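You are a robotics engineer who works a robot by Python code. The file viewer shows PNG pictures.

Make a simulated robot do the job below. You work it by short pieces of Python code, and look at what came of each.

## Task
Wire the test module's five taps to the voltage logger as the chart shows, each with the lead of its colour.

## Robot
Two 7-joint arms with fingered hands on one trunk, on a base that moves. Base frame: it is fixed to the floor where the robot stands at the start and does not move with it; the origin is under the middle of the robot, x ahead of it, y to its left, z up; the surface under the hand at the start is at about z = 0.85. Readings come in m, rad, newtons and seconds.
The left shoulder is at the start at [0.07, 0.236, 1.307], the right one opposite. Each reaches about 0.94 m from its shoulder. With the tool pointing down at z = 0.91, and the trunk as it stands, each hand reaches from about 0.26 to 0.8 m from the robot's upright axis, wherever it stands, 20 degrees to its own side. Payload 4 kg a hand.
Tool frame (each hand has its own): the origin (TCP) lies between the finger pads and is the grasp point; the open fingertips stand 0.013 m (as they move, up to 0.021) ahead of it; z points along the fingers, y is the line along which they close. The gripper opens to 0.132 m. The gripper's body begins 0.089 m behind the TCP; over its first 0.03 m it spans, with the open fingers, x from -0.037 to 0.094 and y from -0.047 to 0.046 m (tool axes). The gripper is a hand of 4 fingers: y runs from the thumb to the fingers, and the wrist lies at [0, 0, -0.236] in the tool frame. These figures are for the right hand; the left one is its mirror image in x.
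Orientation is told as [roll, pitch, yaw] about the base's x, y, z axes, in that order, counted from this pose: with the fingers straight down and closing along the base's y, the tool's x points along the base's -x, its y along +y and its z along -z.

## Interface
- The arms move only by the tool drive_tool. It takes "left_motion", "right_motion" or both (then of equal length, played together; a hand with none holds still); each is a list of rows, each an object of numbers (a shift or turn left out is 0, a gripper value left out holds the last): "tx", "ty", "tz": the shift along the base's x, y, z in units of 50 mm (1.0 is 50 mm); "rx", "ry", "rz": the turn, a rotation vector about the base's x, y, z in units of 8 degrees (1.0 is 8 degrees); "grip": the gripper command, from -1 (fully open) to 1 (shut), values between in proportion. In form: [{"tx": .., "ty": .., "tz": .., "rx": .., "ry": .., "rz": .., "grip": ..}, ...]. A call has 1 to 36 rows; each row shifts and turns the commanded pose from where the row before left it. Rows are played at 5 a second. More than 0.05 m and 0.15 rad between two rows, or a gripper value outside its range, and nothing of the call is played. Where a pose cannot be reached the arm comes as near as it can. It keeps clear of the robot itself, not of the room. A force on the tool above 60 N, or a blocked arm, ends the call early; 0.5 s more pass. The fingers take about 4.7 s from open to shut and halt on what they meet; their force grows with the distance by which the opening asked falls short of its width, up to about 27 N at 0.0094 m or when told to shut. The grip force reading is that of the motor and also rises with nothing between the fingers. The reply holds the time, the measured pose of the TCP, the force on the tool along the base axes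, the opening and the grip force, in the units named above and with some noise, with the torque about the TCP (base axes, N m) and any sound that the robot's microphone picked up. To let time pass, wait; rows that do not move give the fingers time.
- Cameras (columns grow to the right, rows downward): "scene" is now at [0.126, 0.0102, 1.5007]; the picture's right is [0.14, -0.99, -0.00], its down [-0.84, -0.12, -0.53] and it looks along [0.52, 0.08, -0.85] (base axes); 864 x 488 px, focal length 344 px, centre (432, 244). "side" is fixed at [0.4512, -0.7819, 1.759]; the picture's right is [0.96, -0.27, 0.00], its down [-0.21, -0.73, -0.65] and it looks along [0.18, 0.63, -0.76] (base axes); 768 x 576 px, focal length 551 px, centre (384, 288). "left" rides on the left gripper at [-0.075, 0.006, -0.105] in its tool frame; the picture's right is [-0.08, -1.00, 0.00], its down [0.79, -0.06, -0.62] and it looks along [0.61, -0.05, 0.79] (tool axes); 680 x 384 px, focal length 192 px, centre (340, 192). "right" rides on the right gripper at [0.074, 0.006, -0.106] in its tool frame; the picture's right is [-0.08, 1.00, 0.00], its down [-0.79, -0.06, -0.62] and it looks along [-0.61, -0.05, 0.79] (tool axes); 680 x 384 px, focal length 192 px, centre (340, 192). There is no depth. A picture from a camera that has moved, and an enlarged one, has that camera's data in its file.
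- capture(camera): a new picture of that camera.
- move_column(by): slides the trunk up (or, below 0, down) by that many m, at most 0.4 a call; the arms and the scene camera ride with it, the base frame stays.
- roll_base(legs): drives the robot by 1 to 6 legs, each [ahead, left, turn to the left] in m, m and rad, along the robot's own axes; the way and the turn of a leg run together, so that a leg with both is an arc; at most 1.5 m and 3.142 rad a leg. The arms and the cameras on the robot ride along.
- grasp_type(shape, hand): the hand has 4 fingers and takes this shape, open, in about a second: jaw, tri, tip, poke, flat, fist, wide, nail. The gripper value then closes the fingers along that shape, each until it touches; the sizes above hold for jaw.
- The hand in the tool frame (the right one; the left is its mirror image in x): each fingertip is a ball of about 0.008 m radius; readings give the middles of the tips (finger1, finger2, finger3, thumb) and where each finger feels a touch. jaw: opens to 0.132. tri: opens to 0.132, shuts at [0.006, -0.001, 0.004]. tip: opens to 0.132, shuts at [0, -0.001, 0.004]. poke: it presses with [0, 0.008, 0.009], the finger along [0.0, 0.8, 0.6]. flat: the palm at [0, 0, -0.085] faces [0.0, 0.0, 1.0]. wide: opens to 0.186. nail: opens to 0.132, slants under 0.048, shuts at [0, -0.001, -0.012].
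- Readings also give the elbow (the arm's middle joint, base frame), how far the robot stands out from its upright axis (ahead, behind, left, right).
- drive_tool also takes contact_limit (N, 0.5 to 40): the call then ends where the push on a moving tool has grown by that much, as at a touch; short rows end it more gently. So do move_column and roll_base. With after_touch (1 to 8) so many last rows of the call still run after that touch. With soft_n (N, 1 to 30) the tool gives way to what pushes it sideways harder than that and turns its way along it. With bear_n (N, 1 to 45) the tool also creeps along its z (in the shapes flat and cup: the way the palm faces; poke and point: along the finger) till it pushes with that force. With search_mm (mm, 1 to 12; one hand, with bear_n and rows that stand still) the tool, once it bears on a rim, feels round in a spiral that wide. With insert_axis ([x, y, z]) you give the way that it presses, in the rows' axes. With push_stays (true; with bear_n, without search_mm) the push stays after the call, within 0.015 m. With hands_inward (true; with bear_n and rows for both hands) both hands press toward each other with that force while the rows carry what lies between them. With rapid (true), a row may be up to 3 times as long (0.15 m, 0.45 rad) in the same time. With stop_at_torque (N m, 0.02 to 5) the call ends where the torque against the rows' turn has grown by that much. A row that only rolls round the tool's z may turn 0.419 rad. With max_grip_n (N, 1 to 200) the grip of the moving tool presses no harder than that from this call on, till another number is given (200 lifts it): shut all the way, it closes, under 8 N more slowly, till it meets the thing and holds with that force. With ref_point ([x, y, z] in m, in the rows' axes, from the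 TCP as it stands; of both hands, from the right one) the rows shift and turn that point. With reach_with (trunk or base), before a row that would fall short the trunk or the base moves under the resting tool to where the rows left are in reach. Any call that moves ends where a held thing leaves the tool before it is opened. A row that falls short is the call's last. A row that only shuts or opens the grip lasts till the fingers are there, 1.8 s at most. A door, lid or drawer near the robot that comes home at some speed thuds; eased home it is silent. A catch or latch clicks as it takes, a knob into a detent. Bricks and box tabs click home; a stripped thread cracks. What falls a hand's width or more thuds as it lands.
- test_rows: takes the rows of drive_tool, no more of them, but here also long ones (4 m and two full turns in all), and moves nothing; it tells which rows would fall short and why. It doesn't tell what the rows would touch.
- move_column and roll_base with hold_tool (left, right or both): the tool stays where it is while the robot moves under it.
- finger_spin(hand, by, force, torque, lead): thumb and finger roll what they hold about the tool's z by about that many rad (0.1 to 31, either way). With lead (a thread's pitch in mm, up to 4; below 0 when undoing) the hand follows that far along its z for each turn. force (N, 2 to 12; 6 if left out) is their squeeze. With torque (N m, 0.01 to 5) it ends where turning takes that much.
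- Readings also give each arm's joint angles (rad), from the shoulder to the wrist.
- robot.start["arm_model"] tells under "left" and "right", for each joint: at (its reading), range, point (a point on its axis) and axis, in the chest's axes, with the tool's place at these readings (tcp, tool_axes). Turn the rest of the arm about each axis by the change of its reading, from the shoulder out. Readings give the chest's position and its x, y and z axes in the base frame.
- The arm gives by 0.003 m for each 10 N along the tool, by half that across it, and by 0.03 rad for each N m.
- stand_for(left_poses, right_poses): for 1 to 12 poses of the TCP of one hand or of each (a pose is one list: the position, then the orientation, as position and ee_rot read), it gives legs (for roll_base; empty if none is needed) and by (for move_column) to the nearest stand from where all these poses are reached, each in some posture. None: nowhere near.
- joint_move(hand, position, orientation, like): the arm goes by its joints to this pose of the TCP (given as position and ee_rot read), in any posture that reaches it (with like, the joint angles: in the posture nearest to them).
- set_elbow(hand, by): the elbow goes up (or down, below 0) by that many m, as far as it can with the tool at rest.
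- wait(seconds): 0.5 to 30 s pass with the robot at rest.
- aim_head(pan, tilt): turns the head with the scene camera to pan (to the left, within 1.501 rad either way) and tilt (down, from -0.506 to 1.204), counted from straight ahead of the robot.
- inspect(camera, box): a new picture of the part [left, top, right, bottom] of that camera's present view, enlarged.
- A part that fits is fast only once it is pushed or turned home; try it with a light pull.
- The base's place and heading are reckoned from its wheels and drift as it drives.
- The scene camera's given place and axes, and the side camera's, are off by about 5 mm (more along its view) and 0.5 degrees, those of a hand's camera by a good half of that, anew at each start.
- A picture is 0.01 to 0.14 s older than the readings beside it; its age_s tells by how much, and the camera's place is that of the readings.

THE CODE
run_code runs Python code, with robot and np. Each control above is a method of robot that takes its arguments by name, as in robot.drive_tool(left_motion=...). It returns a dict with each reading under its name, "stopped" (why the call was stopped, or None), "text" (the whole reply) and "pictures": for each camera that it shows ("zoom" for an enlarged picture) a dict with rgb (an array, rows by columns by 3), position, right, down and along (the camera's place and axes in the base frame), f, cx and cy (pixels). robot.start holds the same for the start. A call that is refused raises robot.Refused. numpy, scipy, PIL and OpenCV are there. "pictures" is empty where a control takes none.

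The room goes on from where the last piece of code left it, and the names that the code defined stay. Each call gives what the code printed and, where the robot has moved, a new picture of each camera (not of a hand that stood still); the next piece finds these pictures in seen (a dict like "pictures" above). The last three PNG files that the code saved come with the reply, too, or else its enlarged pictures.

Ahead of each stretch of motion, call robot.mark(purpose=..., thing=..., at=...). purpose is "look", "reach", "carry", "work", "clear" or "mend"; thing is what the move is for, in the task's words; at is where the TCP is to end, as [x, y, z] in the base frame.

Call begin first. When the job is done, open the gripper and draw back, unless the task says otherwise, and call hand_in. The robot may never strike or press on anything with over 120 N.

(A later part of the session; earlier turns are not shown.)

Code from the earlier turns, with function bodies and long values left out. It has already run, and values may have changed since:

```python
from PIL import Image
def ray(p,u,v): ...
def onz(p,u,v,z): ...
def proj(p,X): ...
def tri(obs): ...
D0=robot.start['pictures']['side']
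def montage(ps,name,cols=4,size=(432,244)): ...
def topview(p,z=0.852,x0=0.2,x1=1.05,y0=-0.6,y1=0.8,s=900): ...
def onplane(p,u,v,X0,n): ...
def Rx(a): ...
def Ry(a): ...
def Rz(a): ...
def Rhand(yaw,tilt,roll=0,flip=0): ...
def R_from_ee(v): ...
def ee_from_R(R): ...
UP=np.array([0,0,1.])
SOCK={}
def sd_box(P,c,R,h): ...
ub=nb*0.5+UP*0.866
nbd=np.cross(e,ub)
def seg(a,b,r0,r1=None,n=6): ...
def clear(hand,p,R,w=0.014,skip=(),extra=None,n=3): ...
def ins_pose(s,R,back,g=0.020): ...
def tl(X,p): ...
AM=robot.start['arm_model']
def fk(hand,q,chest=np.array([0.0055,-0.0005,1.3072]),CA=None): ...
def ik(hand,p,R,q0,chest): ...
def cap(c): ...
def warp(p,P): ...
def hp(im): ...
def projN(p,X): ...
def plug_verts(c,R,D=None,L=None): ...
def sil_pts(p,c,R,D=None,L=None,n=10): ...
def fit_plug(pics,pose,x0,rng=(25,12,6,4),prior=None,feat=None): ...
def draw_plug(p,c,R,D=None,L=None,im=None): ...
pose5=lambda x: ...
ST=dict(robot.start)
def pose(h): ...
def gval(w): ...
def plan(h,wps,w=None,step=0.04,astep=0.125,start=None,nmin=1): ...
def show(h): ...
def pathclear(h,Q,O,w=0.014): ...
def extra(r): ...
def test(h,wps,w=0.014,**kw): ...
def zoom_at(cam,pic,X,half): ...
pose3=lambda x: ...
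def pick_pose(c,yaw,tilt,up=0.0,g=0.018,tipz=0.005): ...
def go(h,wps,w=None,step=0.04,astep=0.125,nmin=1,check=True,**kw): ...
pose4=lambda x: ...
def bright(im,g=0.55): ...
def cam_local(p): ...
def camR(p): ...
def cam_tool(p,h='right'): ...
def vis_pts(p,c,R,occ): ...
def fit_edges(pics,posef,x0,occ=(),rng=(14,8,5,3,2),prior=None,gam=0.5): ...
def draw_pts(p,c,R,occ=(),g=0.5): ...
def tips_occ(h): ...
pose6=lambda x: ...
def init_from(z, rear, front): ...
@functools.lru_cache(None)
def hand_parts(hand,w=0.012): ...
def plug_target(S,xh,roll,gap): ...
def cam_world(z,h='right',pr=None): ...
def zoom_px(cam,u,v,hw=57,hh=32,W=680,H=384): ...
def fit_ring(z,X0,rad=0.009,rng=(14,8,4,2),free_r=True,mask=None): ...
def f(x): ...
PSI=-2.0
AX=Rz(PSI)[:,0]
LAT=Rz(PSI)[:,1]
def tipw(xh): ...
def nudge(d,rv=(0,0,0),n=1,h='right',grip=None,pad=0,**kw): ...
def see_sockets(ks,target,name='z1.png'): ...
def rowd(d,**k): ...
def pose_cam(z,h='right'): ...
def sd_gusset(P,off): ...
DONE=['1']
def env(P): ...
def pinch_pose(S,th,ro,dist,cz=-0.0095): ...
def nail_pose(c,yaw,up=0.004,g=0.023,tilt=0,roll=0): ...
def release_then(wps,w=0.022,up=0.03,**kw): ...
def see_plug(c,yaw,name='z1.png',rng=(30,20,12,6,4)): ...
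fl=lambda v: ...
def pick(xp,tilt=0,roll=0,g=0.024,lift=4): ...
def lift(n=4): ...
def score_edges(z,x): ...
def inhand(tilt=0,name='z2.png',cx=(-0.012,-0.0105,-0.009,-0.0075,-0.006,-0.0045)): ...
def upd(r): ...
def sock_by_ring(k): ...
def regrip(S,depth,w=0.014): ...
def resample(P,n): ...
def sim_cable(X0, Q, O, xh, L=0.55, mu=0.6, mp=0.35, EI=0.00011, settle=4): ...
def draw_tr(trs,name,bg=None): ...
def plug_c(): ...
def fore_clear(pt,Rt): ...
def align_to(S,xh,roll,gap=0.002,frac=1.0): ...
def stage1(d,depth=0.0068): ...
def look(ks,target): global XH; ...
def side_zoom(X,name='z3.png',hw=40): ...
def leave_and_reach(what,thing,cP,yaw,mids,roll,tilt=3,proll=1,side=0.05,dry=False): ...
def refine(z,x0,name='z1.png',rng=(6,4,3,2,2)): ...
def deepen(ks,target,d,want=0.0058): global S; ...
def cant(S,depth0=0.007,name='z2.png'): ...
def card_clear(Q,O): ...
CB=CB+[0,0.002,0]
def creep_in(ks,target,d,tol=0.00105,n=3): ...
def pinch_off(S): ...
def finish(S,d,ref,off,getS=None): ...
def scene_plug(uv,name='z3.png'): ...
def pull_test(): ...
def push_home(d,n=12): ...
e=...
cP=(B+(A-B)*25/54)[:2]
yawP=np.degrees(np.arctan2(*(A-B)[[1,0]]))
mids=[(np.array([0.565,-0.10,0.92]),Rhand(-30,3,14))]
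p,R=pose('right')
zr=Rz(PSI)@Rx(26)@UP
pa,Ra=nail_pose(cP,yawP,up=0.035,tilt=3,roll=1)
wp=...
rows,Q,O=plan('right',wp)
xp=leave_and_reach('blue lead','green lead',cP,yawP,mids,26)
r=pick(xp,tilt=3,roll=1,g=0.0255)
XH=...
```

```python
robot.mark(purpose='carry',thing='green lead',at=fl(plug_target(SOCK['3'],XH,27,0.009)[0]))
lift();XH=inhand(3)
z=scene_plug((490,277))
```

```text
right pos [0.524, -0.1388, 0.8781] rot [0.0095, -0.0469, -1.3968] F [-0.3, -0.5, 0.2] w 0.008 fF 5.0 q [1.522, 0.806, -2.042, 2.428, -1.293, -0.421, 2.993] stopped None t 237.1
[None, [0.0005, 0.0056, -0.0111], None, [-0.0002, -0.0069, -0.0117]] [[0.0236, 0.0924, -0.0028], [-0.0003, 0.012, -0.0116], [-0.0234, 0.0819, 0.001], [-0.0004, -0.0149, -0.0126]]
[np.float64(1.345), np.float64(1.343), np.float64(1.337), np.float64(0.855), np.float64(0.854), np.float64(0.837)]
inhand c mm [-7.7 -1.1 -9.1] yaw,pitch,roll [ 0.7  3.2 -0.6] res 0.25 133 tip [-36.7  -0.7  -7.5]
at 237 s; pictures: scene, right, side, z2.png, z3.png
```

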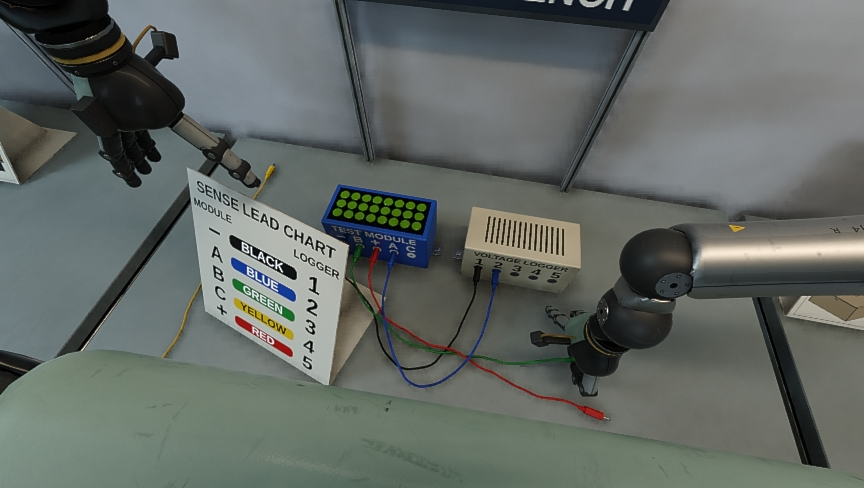

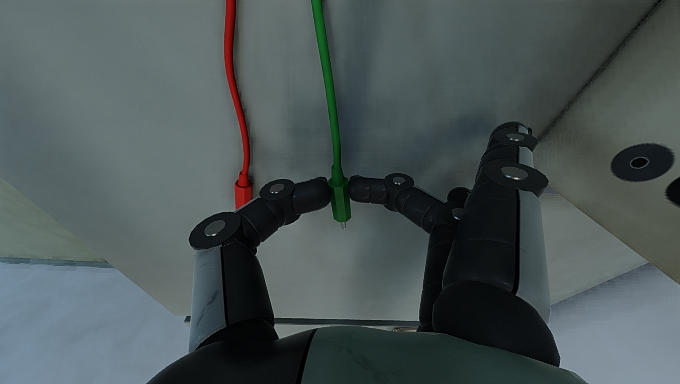

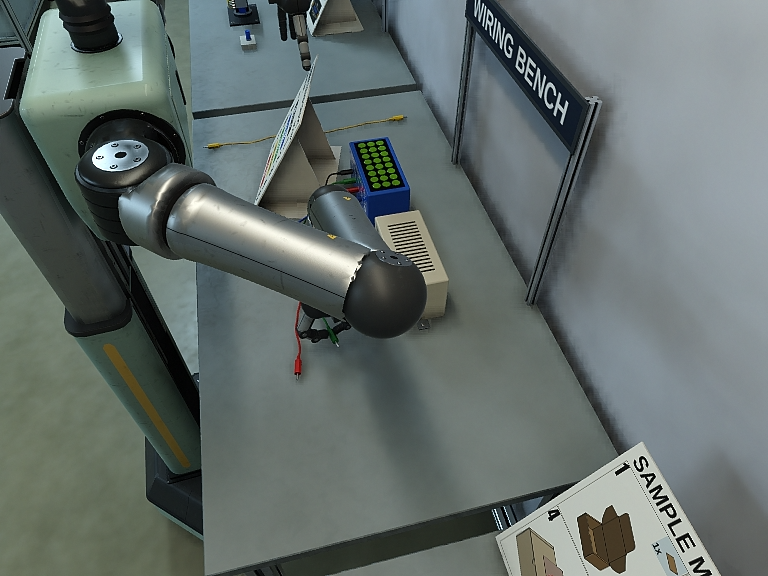

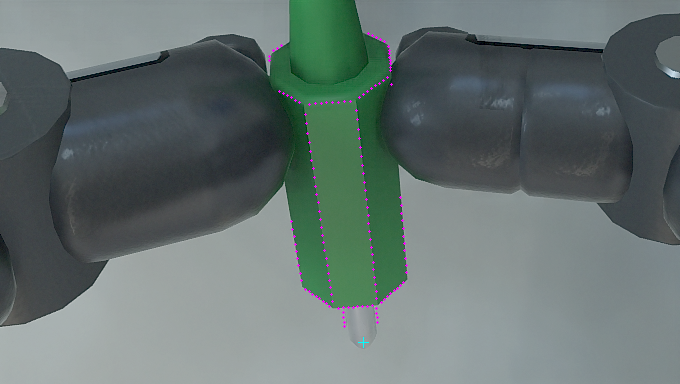

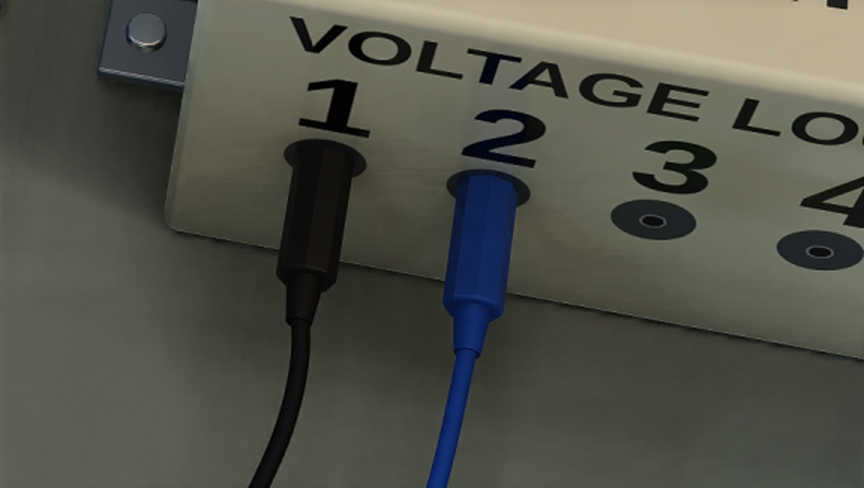

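```python
pt,Rt=plug_target(SOCK['3'],XH,27,0.009)
wp=[(np.array([0.555,-0.105,0.912]),Rhand(-32,3,13)),(pt+[-0.014,-0.025,0.022],Rt),(pt,Rt)]
rows,Q,O=plan('right',wp)
for q,o in zip(Q,O): print(q.round(3),clear('right',q,o,0.012)[:2])
if pathclear('right',Q,O,0.012)[0][0]>3:
    go('right',wp);S,d=look('34','3')
```

```text
[ 0.524 -0.139  0.878] [(21.7, 'spare', 'table'), (27.2, 'spare', 'logger')]
[ 0.524 -0.139  0.881] [(25.5, 'spare', 'table'), (25.7, 'spare', 'logger')]
[ 0.525 -0.138  0.886] [(24.3, 'spare', 'logger'), (33.1, 'spare', 'table')]
[ 0.528 -0.135  0.892] [(24.3, 'spare', 'logger'), (42.1, 'spare', 'table')]
[ 0.532 -0.131  0.898] [(24.5, 'spare', 'logger'), (49.5, 'thumb', 'table')]
[ 0.537 -0.126  0.903] [(25.2, 'spare', 'logger'), (53.5, 'spare', 'plug2')]
[ 0.542 -0.12   0.907] [(26.4, 'spare', 'logger'), (49.4, 'spare', 'plug2')]
[ 0.548 -0.113  0.91 ] [(28.2, 'spare', 'logger'), (48.3, 'spare', 'plug2')]
[ 0.554 -0.106  0.912] [(30.7, 'spare', 'logger'), (49.9, 'spare', 'plug2')]
[ 0.561 -0.099  0.913] [(32.4, 'spare', 'logger'), (43.3, 'spare', 'plug2')]
[ 0.57  -0.089  0.914] [(32.3, 'spare', 'logger'), (37.5, 'spare', 'plug2')]
[ 0.581 -0.078  0.914] [(31.1, 'spare', 'logger'), (35.2, 'spare', 'plug2')]
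[ 0.593 -0.064  0.915] [(29.5, 'spare', 'logger'), (38.0, 'spare', 'plug2')]
[ 0.605 -0.047  0.915] [(26.4, 'spare', 'logger'), (38.7, 'body', 'logger')]
[ 0.615 -0.031  0.903] [(17.9, 'spare', 'logger'), (24.3, 'finger', 'plug2')]
[ 0.62  -0.021  0.893] [(9.8, 'finger', 'plug2'), (13.1, 'spare', 'logger')]
  * right_touch [None, [-0.0004, 0.0055, -0.0107], None, [0.0003, -0.0066, -0.0116]]
  * right joints allow a turn about the tool's z of [1.92, -4.189]
right pos [0.6202, -0.0235, 0.8943] rot [0.4762, -0.0478, -0.0653] F [-0.3, -0.6, -0.3] w 0.008 fF 5.0 q [1.159, 0.965, -1.571, 2.19, -0.939, -0.253, 1.11] stopped None t 240.7
  err mm [ 0.4 -2.1  1.4] deg [ 0.2  -0.24  0.36]
inhand c mm [-7.8 -1.  -9.2] yaw,pitch,roll [ 0.9  3.3 -0.3] res 0.25 133 tip [-36.8  -0.5  -7.5]
   3 by ring size [0.8 0.2 1.1] on plane [-0.  -0.   1.6] 0.01
   4 by ring size [0.7 0.2 1.2] on plane [0.  0.2 1.6] 0.23
shift [0.8 0.2 1.1] res 0.04 | socket-tip: gap 9.2 left 1.92 up -0.43 | plug yaw 0.6 pitch-up 0.2
at 241 s; pictures: scene, right, side, z2.png, z1.png
```

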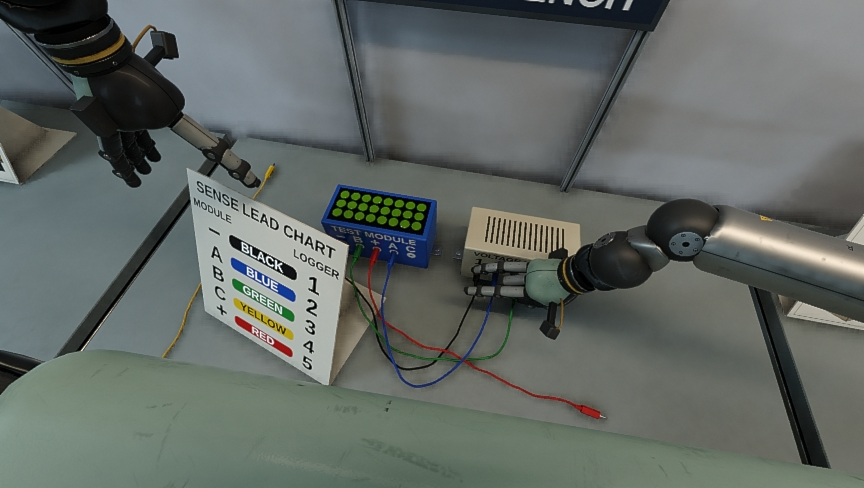

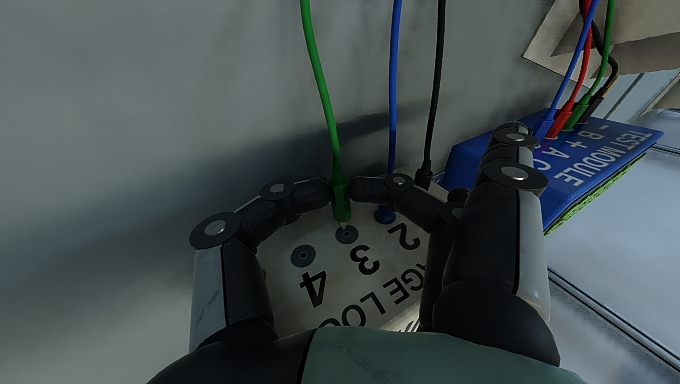

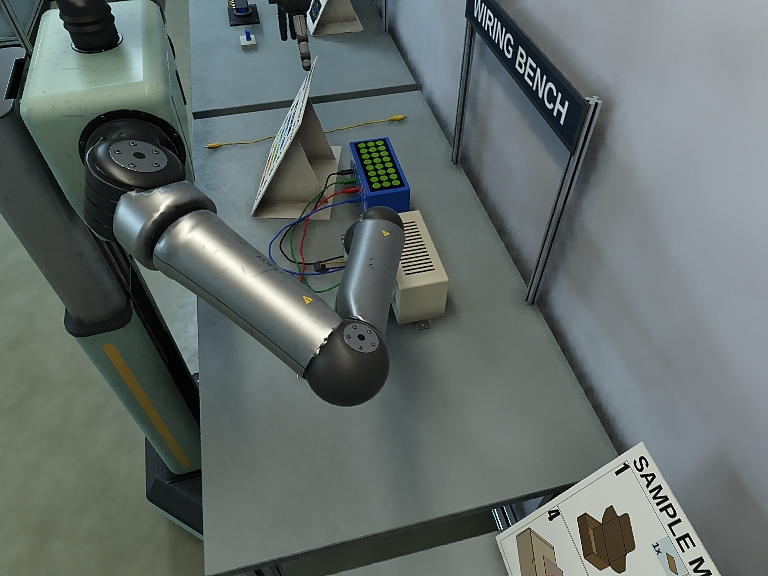

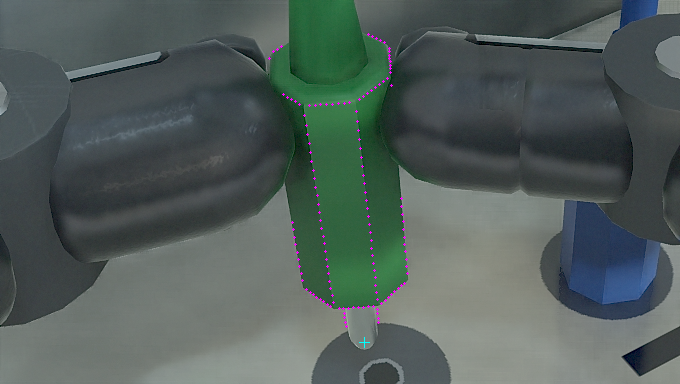

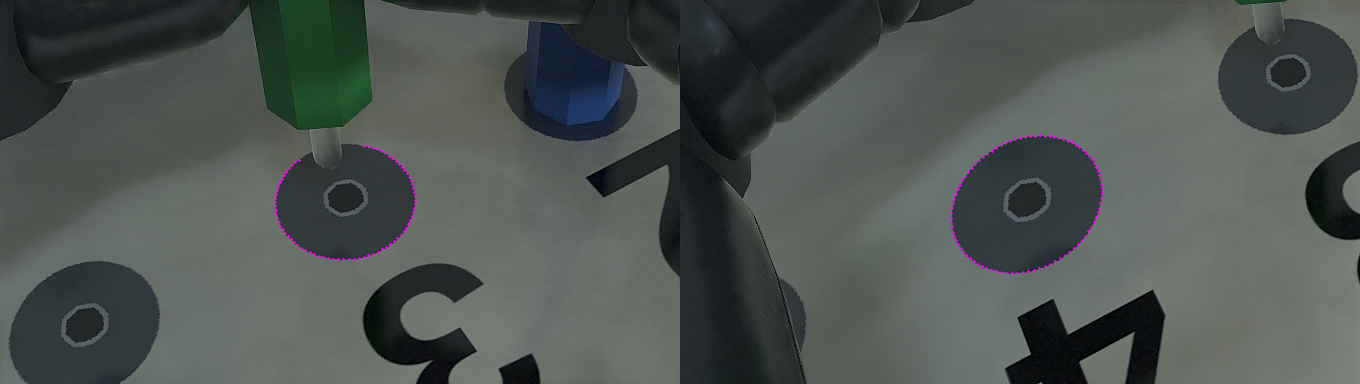

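```python
robot.mark(purpose='work',thing='green lead into logger 3',at=fl(plug_target(SOCK['3'],XH,27,-0.014)[0]))
ok,d=creep_in('34','3',d);print(ok)
if ok:
    stage1(d,depth=0.0064);S,d=look('34','3');d=deepen('34','3',d)
```

```text
inhand c mm [-7.8 -1.  -9.2] yaw,pitch,roll [ 0.8  3.2 -0.3] res 0.24 142 tip [-36.8  -0.6  -7.6]
   3 by ring size [ 0.5 -0.2 -0.4] on plane [-0.  -0.4 -0. ] 0.24
   4 by ring size [ 0.4 -0.2 -0.3] on plane [-0.  -0.2  0. ] 0.25
shift [ 0.5 -0.2 -0.4] res 0.09 | socket-tip: gap 0.8 left 0.91 up 0.01 | plug yaw 0.3 pitch-up 0.3
True
right pos [0.6357, -0.0206, 0.8927] rot [0.474, -0.0482, -0.0661] F [-3.5, -1.2, -0.2] w 0.007 fF 8.2 q [1.169, 0.939, -1.56, 2.138, -0.949, -0.225, 1.1] stopped None t 243.9
  * left_mean force [-0.01, 0.08, 0.27]
  * right_mean force [-3.55, -0.52, -0.42]
  * right_touch [None, [0.0002, 0.0043, -0.0112], [-0.03, 0.0781, 0.0039], [0.0004, -0.0073, -0.0115]]
  * right joints allow a turn about the tool's z of [1.92, -4.189]
[-0.02, -0.07, 0.04]
inhand c mm [-7.7 -1.4 -8.9] yaw,pitch,roll [-0.9  3.8  0.4] res 0.25 108 tip [-36.6  -1.8  -7. ]
   3 by ring size [-0.1  0.5 -0.6] on plane [ 0.   0.5 -0.7] 0.13
   4 by ring size [-0.2  0.5 -0.4] on plane [ 0.   0.5 -0.6] 0.24
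shift [-0.2  0.5 -0.5] res 0.16 | socket-tip: gap -7.0 left -0.34 up 0.55 | plug yaw -0.8 pitch-up -1.0
at 244 s; pictures: scene, right, side, z2.png, z1.png
```

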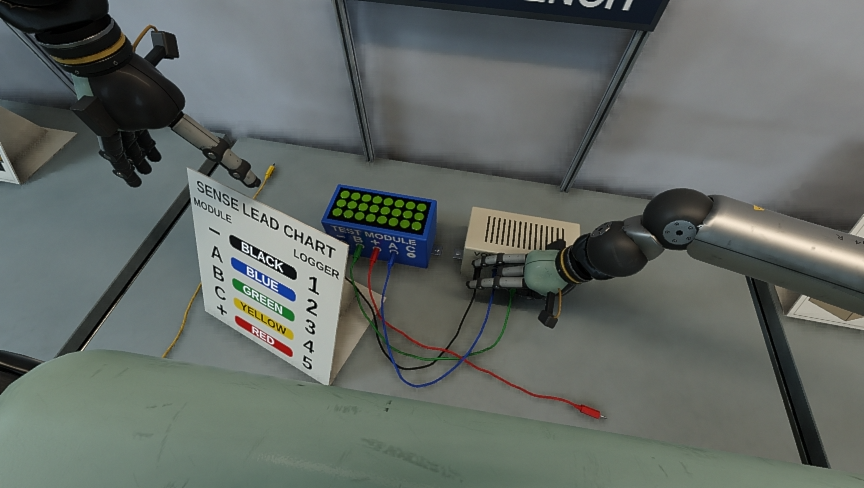

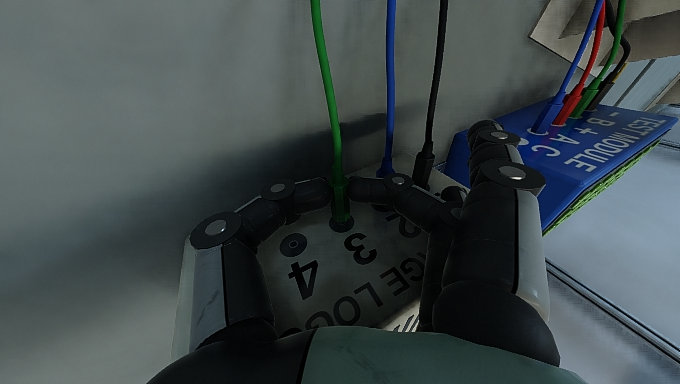

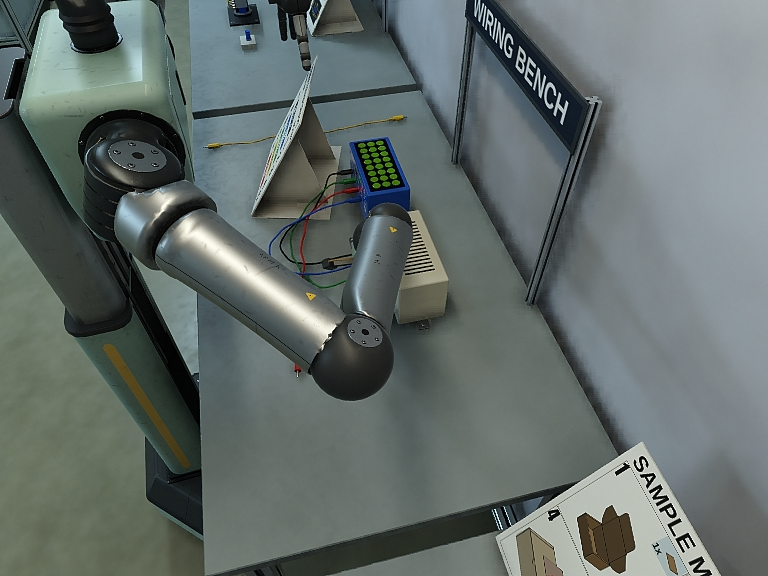

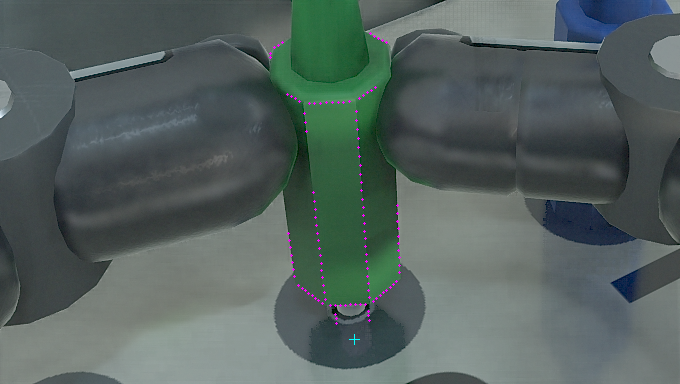

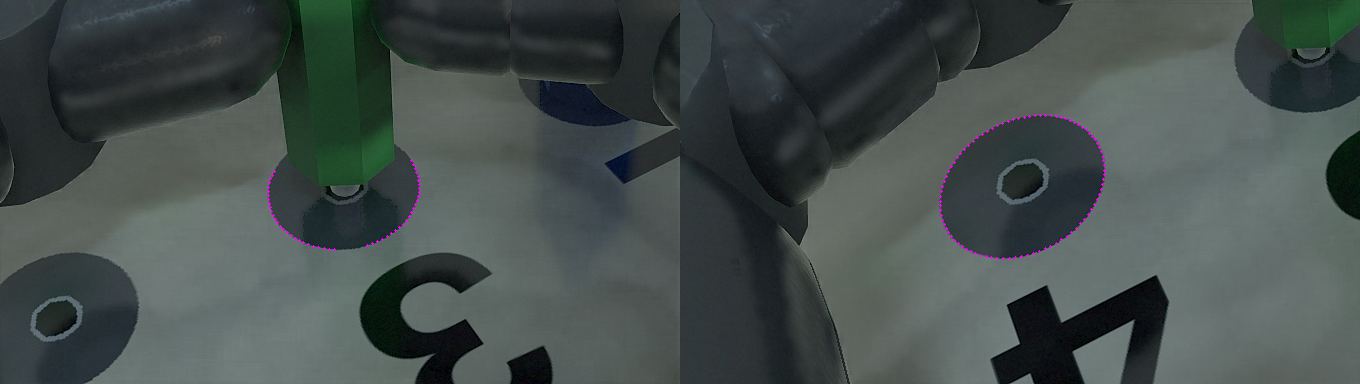

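```python
ok=finish(S,d,'4',0.036);print(ok)
Sm=sock_by_ring('4')+LAT*0.036;print(cant(Sm,0.0135,name='z1.png'))
```

```text
regrip move [-13.4   0.8  -1.7]
right pos [0.6219, -0.0206, 0.8903] rot [0.4738, -0.0483, -0.067] F [-0.7, 0.3, 0.4] w 0.0005 fF 7.5 q [1.152, 0.951, -1.564, 2.176, -0.941, -0.257, 1.108] stopped None t 247.6
  * left_mean force [-0.25, -0.18, -0.33]
  * right_mean force [-0.45, -0.2, -0.21]
  * right_touch [None, [-0.0019, 0.0021, -0.0095], None, [-0.0009, -0.0042, -0.0089]]
  * right joints allow a turn about the tool's z of [1.92, -4.189]
[[0.0236, 0.0828, 0.0007], [0.0002, 0.0075, -0.0106], [-0.0227, 0.0876, -0.0021], [0.0, -0.0114, -0.013]]
socket-pinch: dist 43.3 left -1.46 up 3.19
    1.086 [ 6.2 -2.3  4.1 26.  -0.   0.2]
    1.086 [ 6.2 -2.3  4.1 26.  -0.   0.2]
    1.086 [ 6.2 -2.3  4.1 26.  -0.   0.2]
rear in tool [ 0.3 -1.2 -8.7]
corr [-0.0001 -0.0017  0.0031] [-0.0001 -0.0016  0.0032]
right pos [0.6312, -0.0222, 0.8938] rot [0.4748, -0.0456, -0.0656] F [-10.3, -0.2, 1.6] w 0.0006 fF 7.5 q [1.178, 0.942, -1.58, 2.147, -0.939, -0.227, 1.105] stopped None t 250.9
  * left_mean force [0.05, 0.29, 0.04]
  * right_mean force [-10.45, -0.94, 0.72]
  * right_touch [None, [-0.0009, 0.0017, -0.0083], None, [-0.0046, -0.005, -0.0088]]
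  * right joints allow a turn about the tool's z of [1.92, -4.189]
  * heard snap
[0.01, -0.06, -0.05]
right pos [0.6298, -0.0223, 0.894] rot [0.4744, -0.0494, -0.0682] F [2.5, -0.6, 0.7] w 0.0002 fF 5.0 q [1.175, 0.949, -1.578, 2.162, -0.937, -0.239, 1.107] stopped None t 252.4
  * left_mean force [-0.03, -0.1, -0.04]
  * right_mean force [2.6, -0.18, 1.32]
  * right_touch [None, [-0.0014, 0.0021, -0.0088], None, [-0.0018, -0.0043, -0.0075]]
  * right joints allow a turn about the tool's z of [1.92, -4.189]
True
    0.923 [12.9 -1.3  2.5 24.9  0.   0.2]
    0.923 [12.9 -1.3  2.5 24.9  0.   0.2]
    0.923 [12.9 -1.3  2.5 24.9  0.   0.2]
rear in tool [ 0.8 -1.3 -7.5]
(np.float64(0.012853001095702579), array([-0.    , -0.0008,  0.0016]))
at 252 s; pictures: scene, right, side, z2.png, z1.png
```

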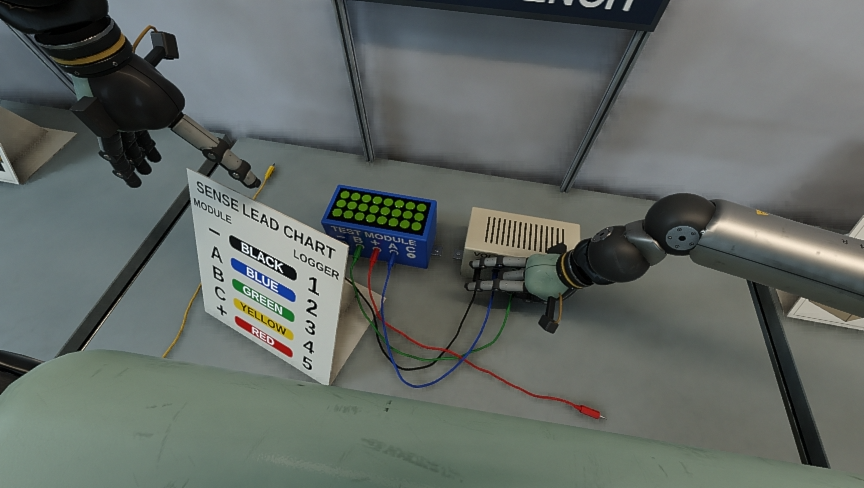

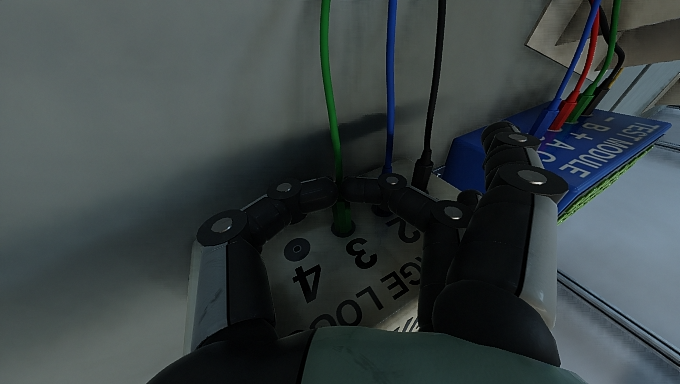

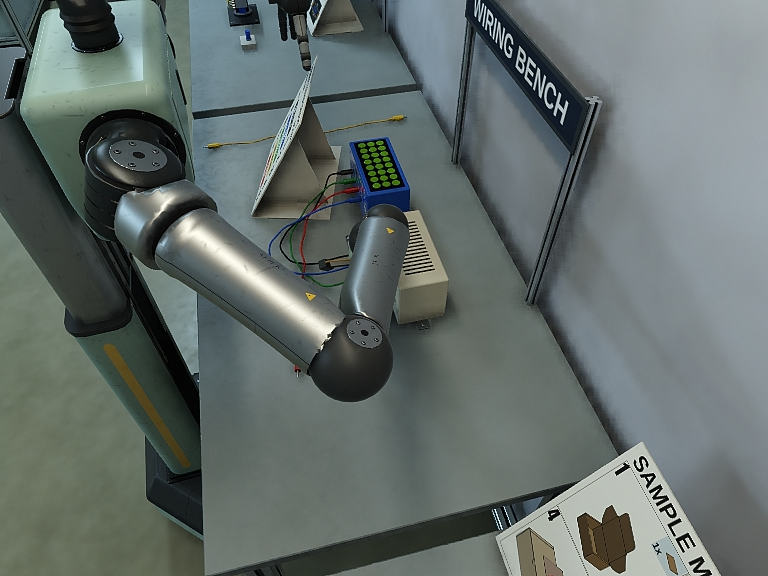

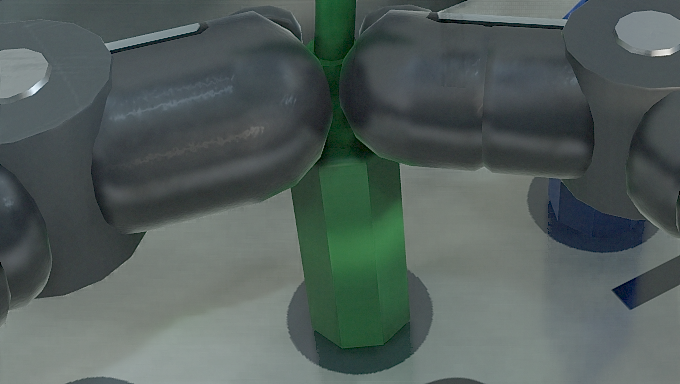

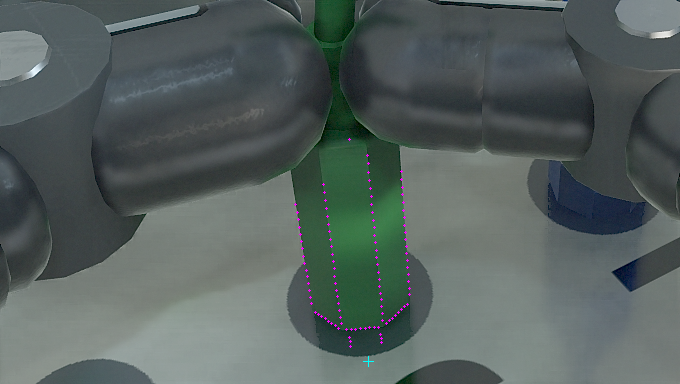

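```python
r=push_home(np.array([0,-0.0008,0.0016])*0.8,n=8)
Sm=sock_by_ring('4')+LAT*0.036;print(cant(Sm,0.0135,name='z1.png'))
F=max(0,-np.array(ST['right_mean force'] if not ST['stopped'] else ST['right_contact_force'])@AX)
r=upd(robot.drive_tool(right_motion=[rowd(-AX*(F-0.7)/1750/3)]*3+[{}]*2));show('right');extra(r)
Sm=sock_by_ring('4')+LAT*0.036;print(cant(Sm,0.0135,name='z2.png'))
DONE.append('3')
```

```text
right pos [0.6311, -0.0214, 0.894] rot [0.4743, -0.0425, -0.0623] F [-12.7, -1.1, 1.1] w 0.0004 fF 8.0 q [1.176, 0.941, -1.574, 2.142, -0.944, -0.222, 1.101] stopped None t 254.8
  * left_mean force [0.12, 0.25, -0.32]
  * right_mean force [-13.05, -0.12, 1.11]
  * right_touch [None, [-0.0033, 0.0022, -0.0064], None, [-0.004, -0.0058, -0.008]]
  * right joints allow a turn about the tool's z of [1.92, -4.189]
[0.02, -0.09, -0.09]
    0.887 [13.2 -1.2  2.9 24.4  0.1  0. ]
    0.888 [13.2 -1.2  2.9 24.4  0.1  0.1]
    0.887 [13.2 -1.2  2.9 24.4  0.1  0. ]
rear in tool [ 2.1 -1.5 -7.4]
(np.float64(0.013160256060768417), array([-0.    , -0.0008,  0.0019]))
right pos [0.6308, -0.0209, 0.8935] rot [0.475, -0.0489, -0.0668] F [-3.2, -1.3, 1.6] w 0.0004 fF 7.8 q [1.173, 0.946, -1.574, 2.154, -0.941, -0.234, 1.103] stopped None t 255.9
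  * left_mean force [0.27, -0.16, 0.27]
  * right_mean force [-2.75, -0.78, 1.41]
  * right_touch [None, [-0.0018, 0.0011, -0.0075], None, [-0.0031, -0.0041, -0.0081]]
  * right joints allow a turn about the tool's z of [1.92, -4.189]
    0.888 [13.2 -1.1  2.5 24.1  0.1  0. ]
    0.888 [13.2 -1.1  2.5 24.1  0.1  0.1]
    0.888 [13.2 -1.1  2.5 24.1  0.1  0. ]
rear in tool [ 1.7 -1.3 -7.8]
(np.float64(0.013178728190798402), array([-0.    , -0.0007,  0.0016]))
at 256 s; pictures: scene, side, z1.png, z2.png
```

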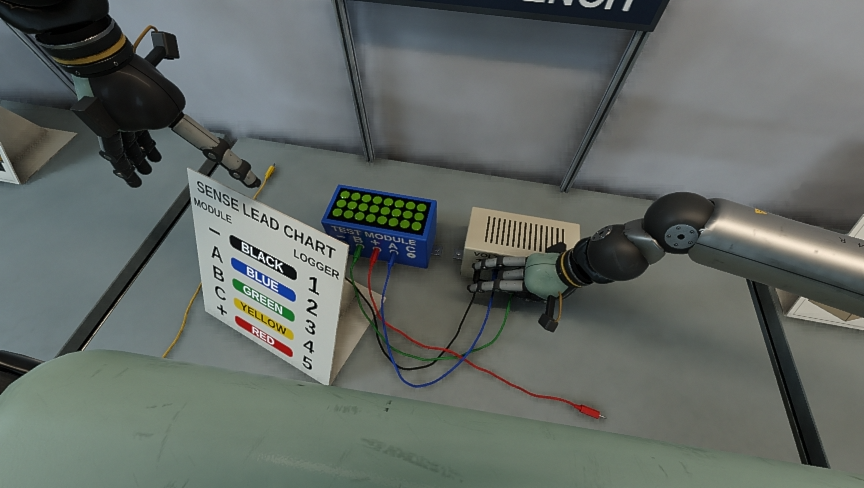

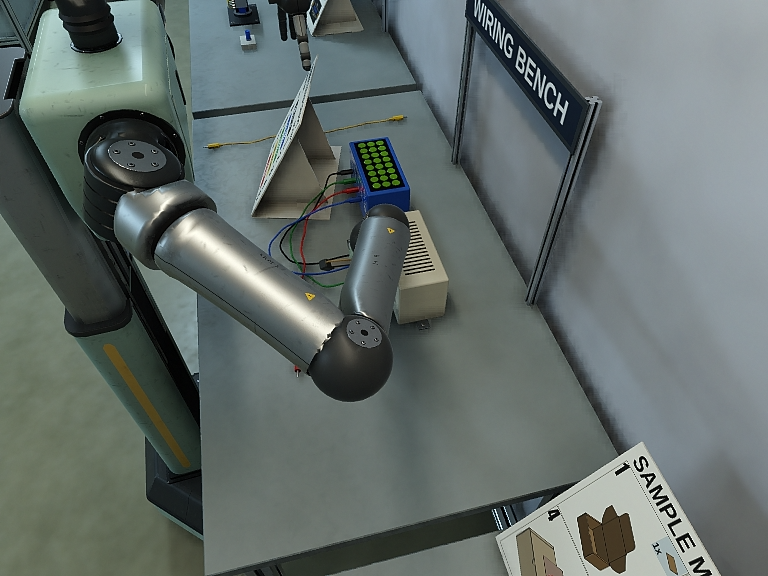

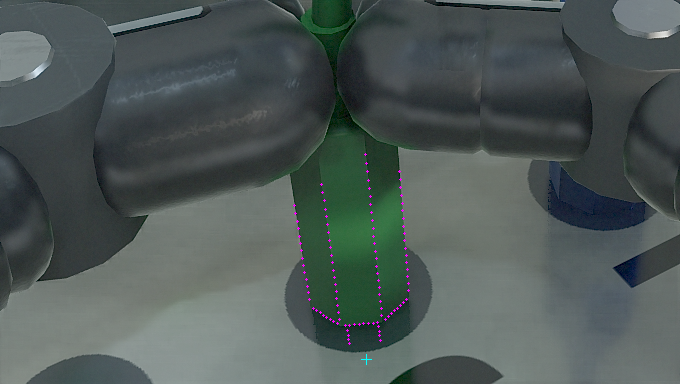

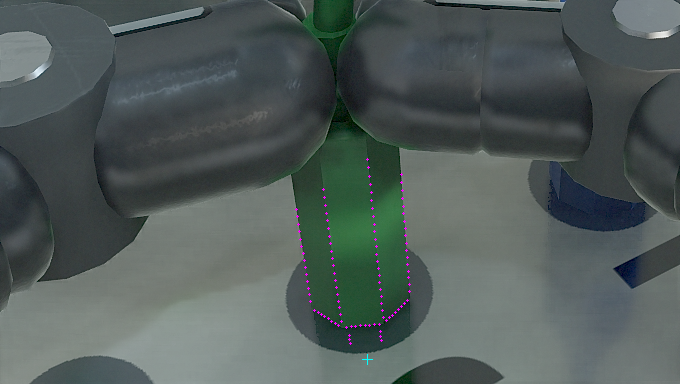

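```python
print(CB,e,ub,nbd)
def P6(p,R): return fl(p)+fl(ee_from_R(R))
poses=[nail_pose((0.352,0.588),179,0,tilt=3,roll=1),(np.array([0.33,0.64,1.24]),Rhand(90,50,0)),(np.array([0.36,0.3,1.2]),Rhand(60,30,30)),plug_target(SOCK['4'],XH,27,0),nail_pose((0.36,0.2),90,0,tilt=3,roll=1),plug_target(SOCK['C'],XH,27,0),nail_pose((0.447,-0.2),-105,0,tilt=3,roll=1),plug_target(SOCK['5'],XH,27,0)]
r=robot.stand_for(right_poses=[P6(*a) for a in poses]);print(r['text'])
Image.fromarray(topview(cap('side'))).save('z1.png');Image.fromarray(topview(cap('scene'))).save('z2.png')
print([onz(D0,u,v,0).round(2) for u,v in[(10,40),(30,10),(0,100),(0,200),(190,100),(185,10)]])
```

```text
[0.4208 0.2759 0.851 ] [0.3177 0.9482 0.    ] [ 0.4741 -0.1589  0.866 ] [ 0.8211 -0.2751 -0.5   ]
legs: [[-0.225, 0.225, 0.0], [0.0, 0.0, 0.262]]
by: -0.1
[array([-0.99,  3.54,  0.  ]), array([-0.92,  4.02,  0.  ]), array([-0.93,  2.72,  0.  ]), array([-0.78,  1.73,  0.  ]), array([0.16, 2.41, 0.  ]), array([0.19, 3.7 , 0.  ])]
at 256 s; pictures: scene, side, z1.png, z2.png
```

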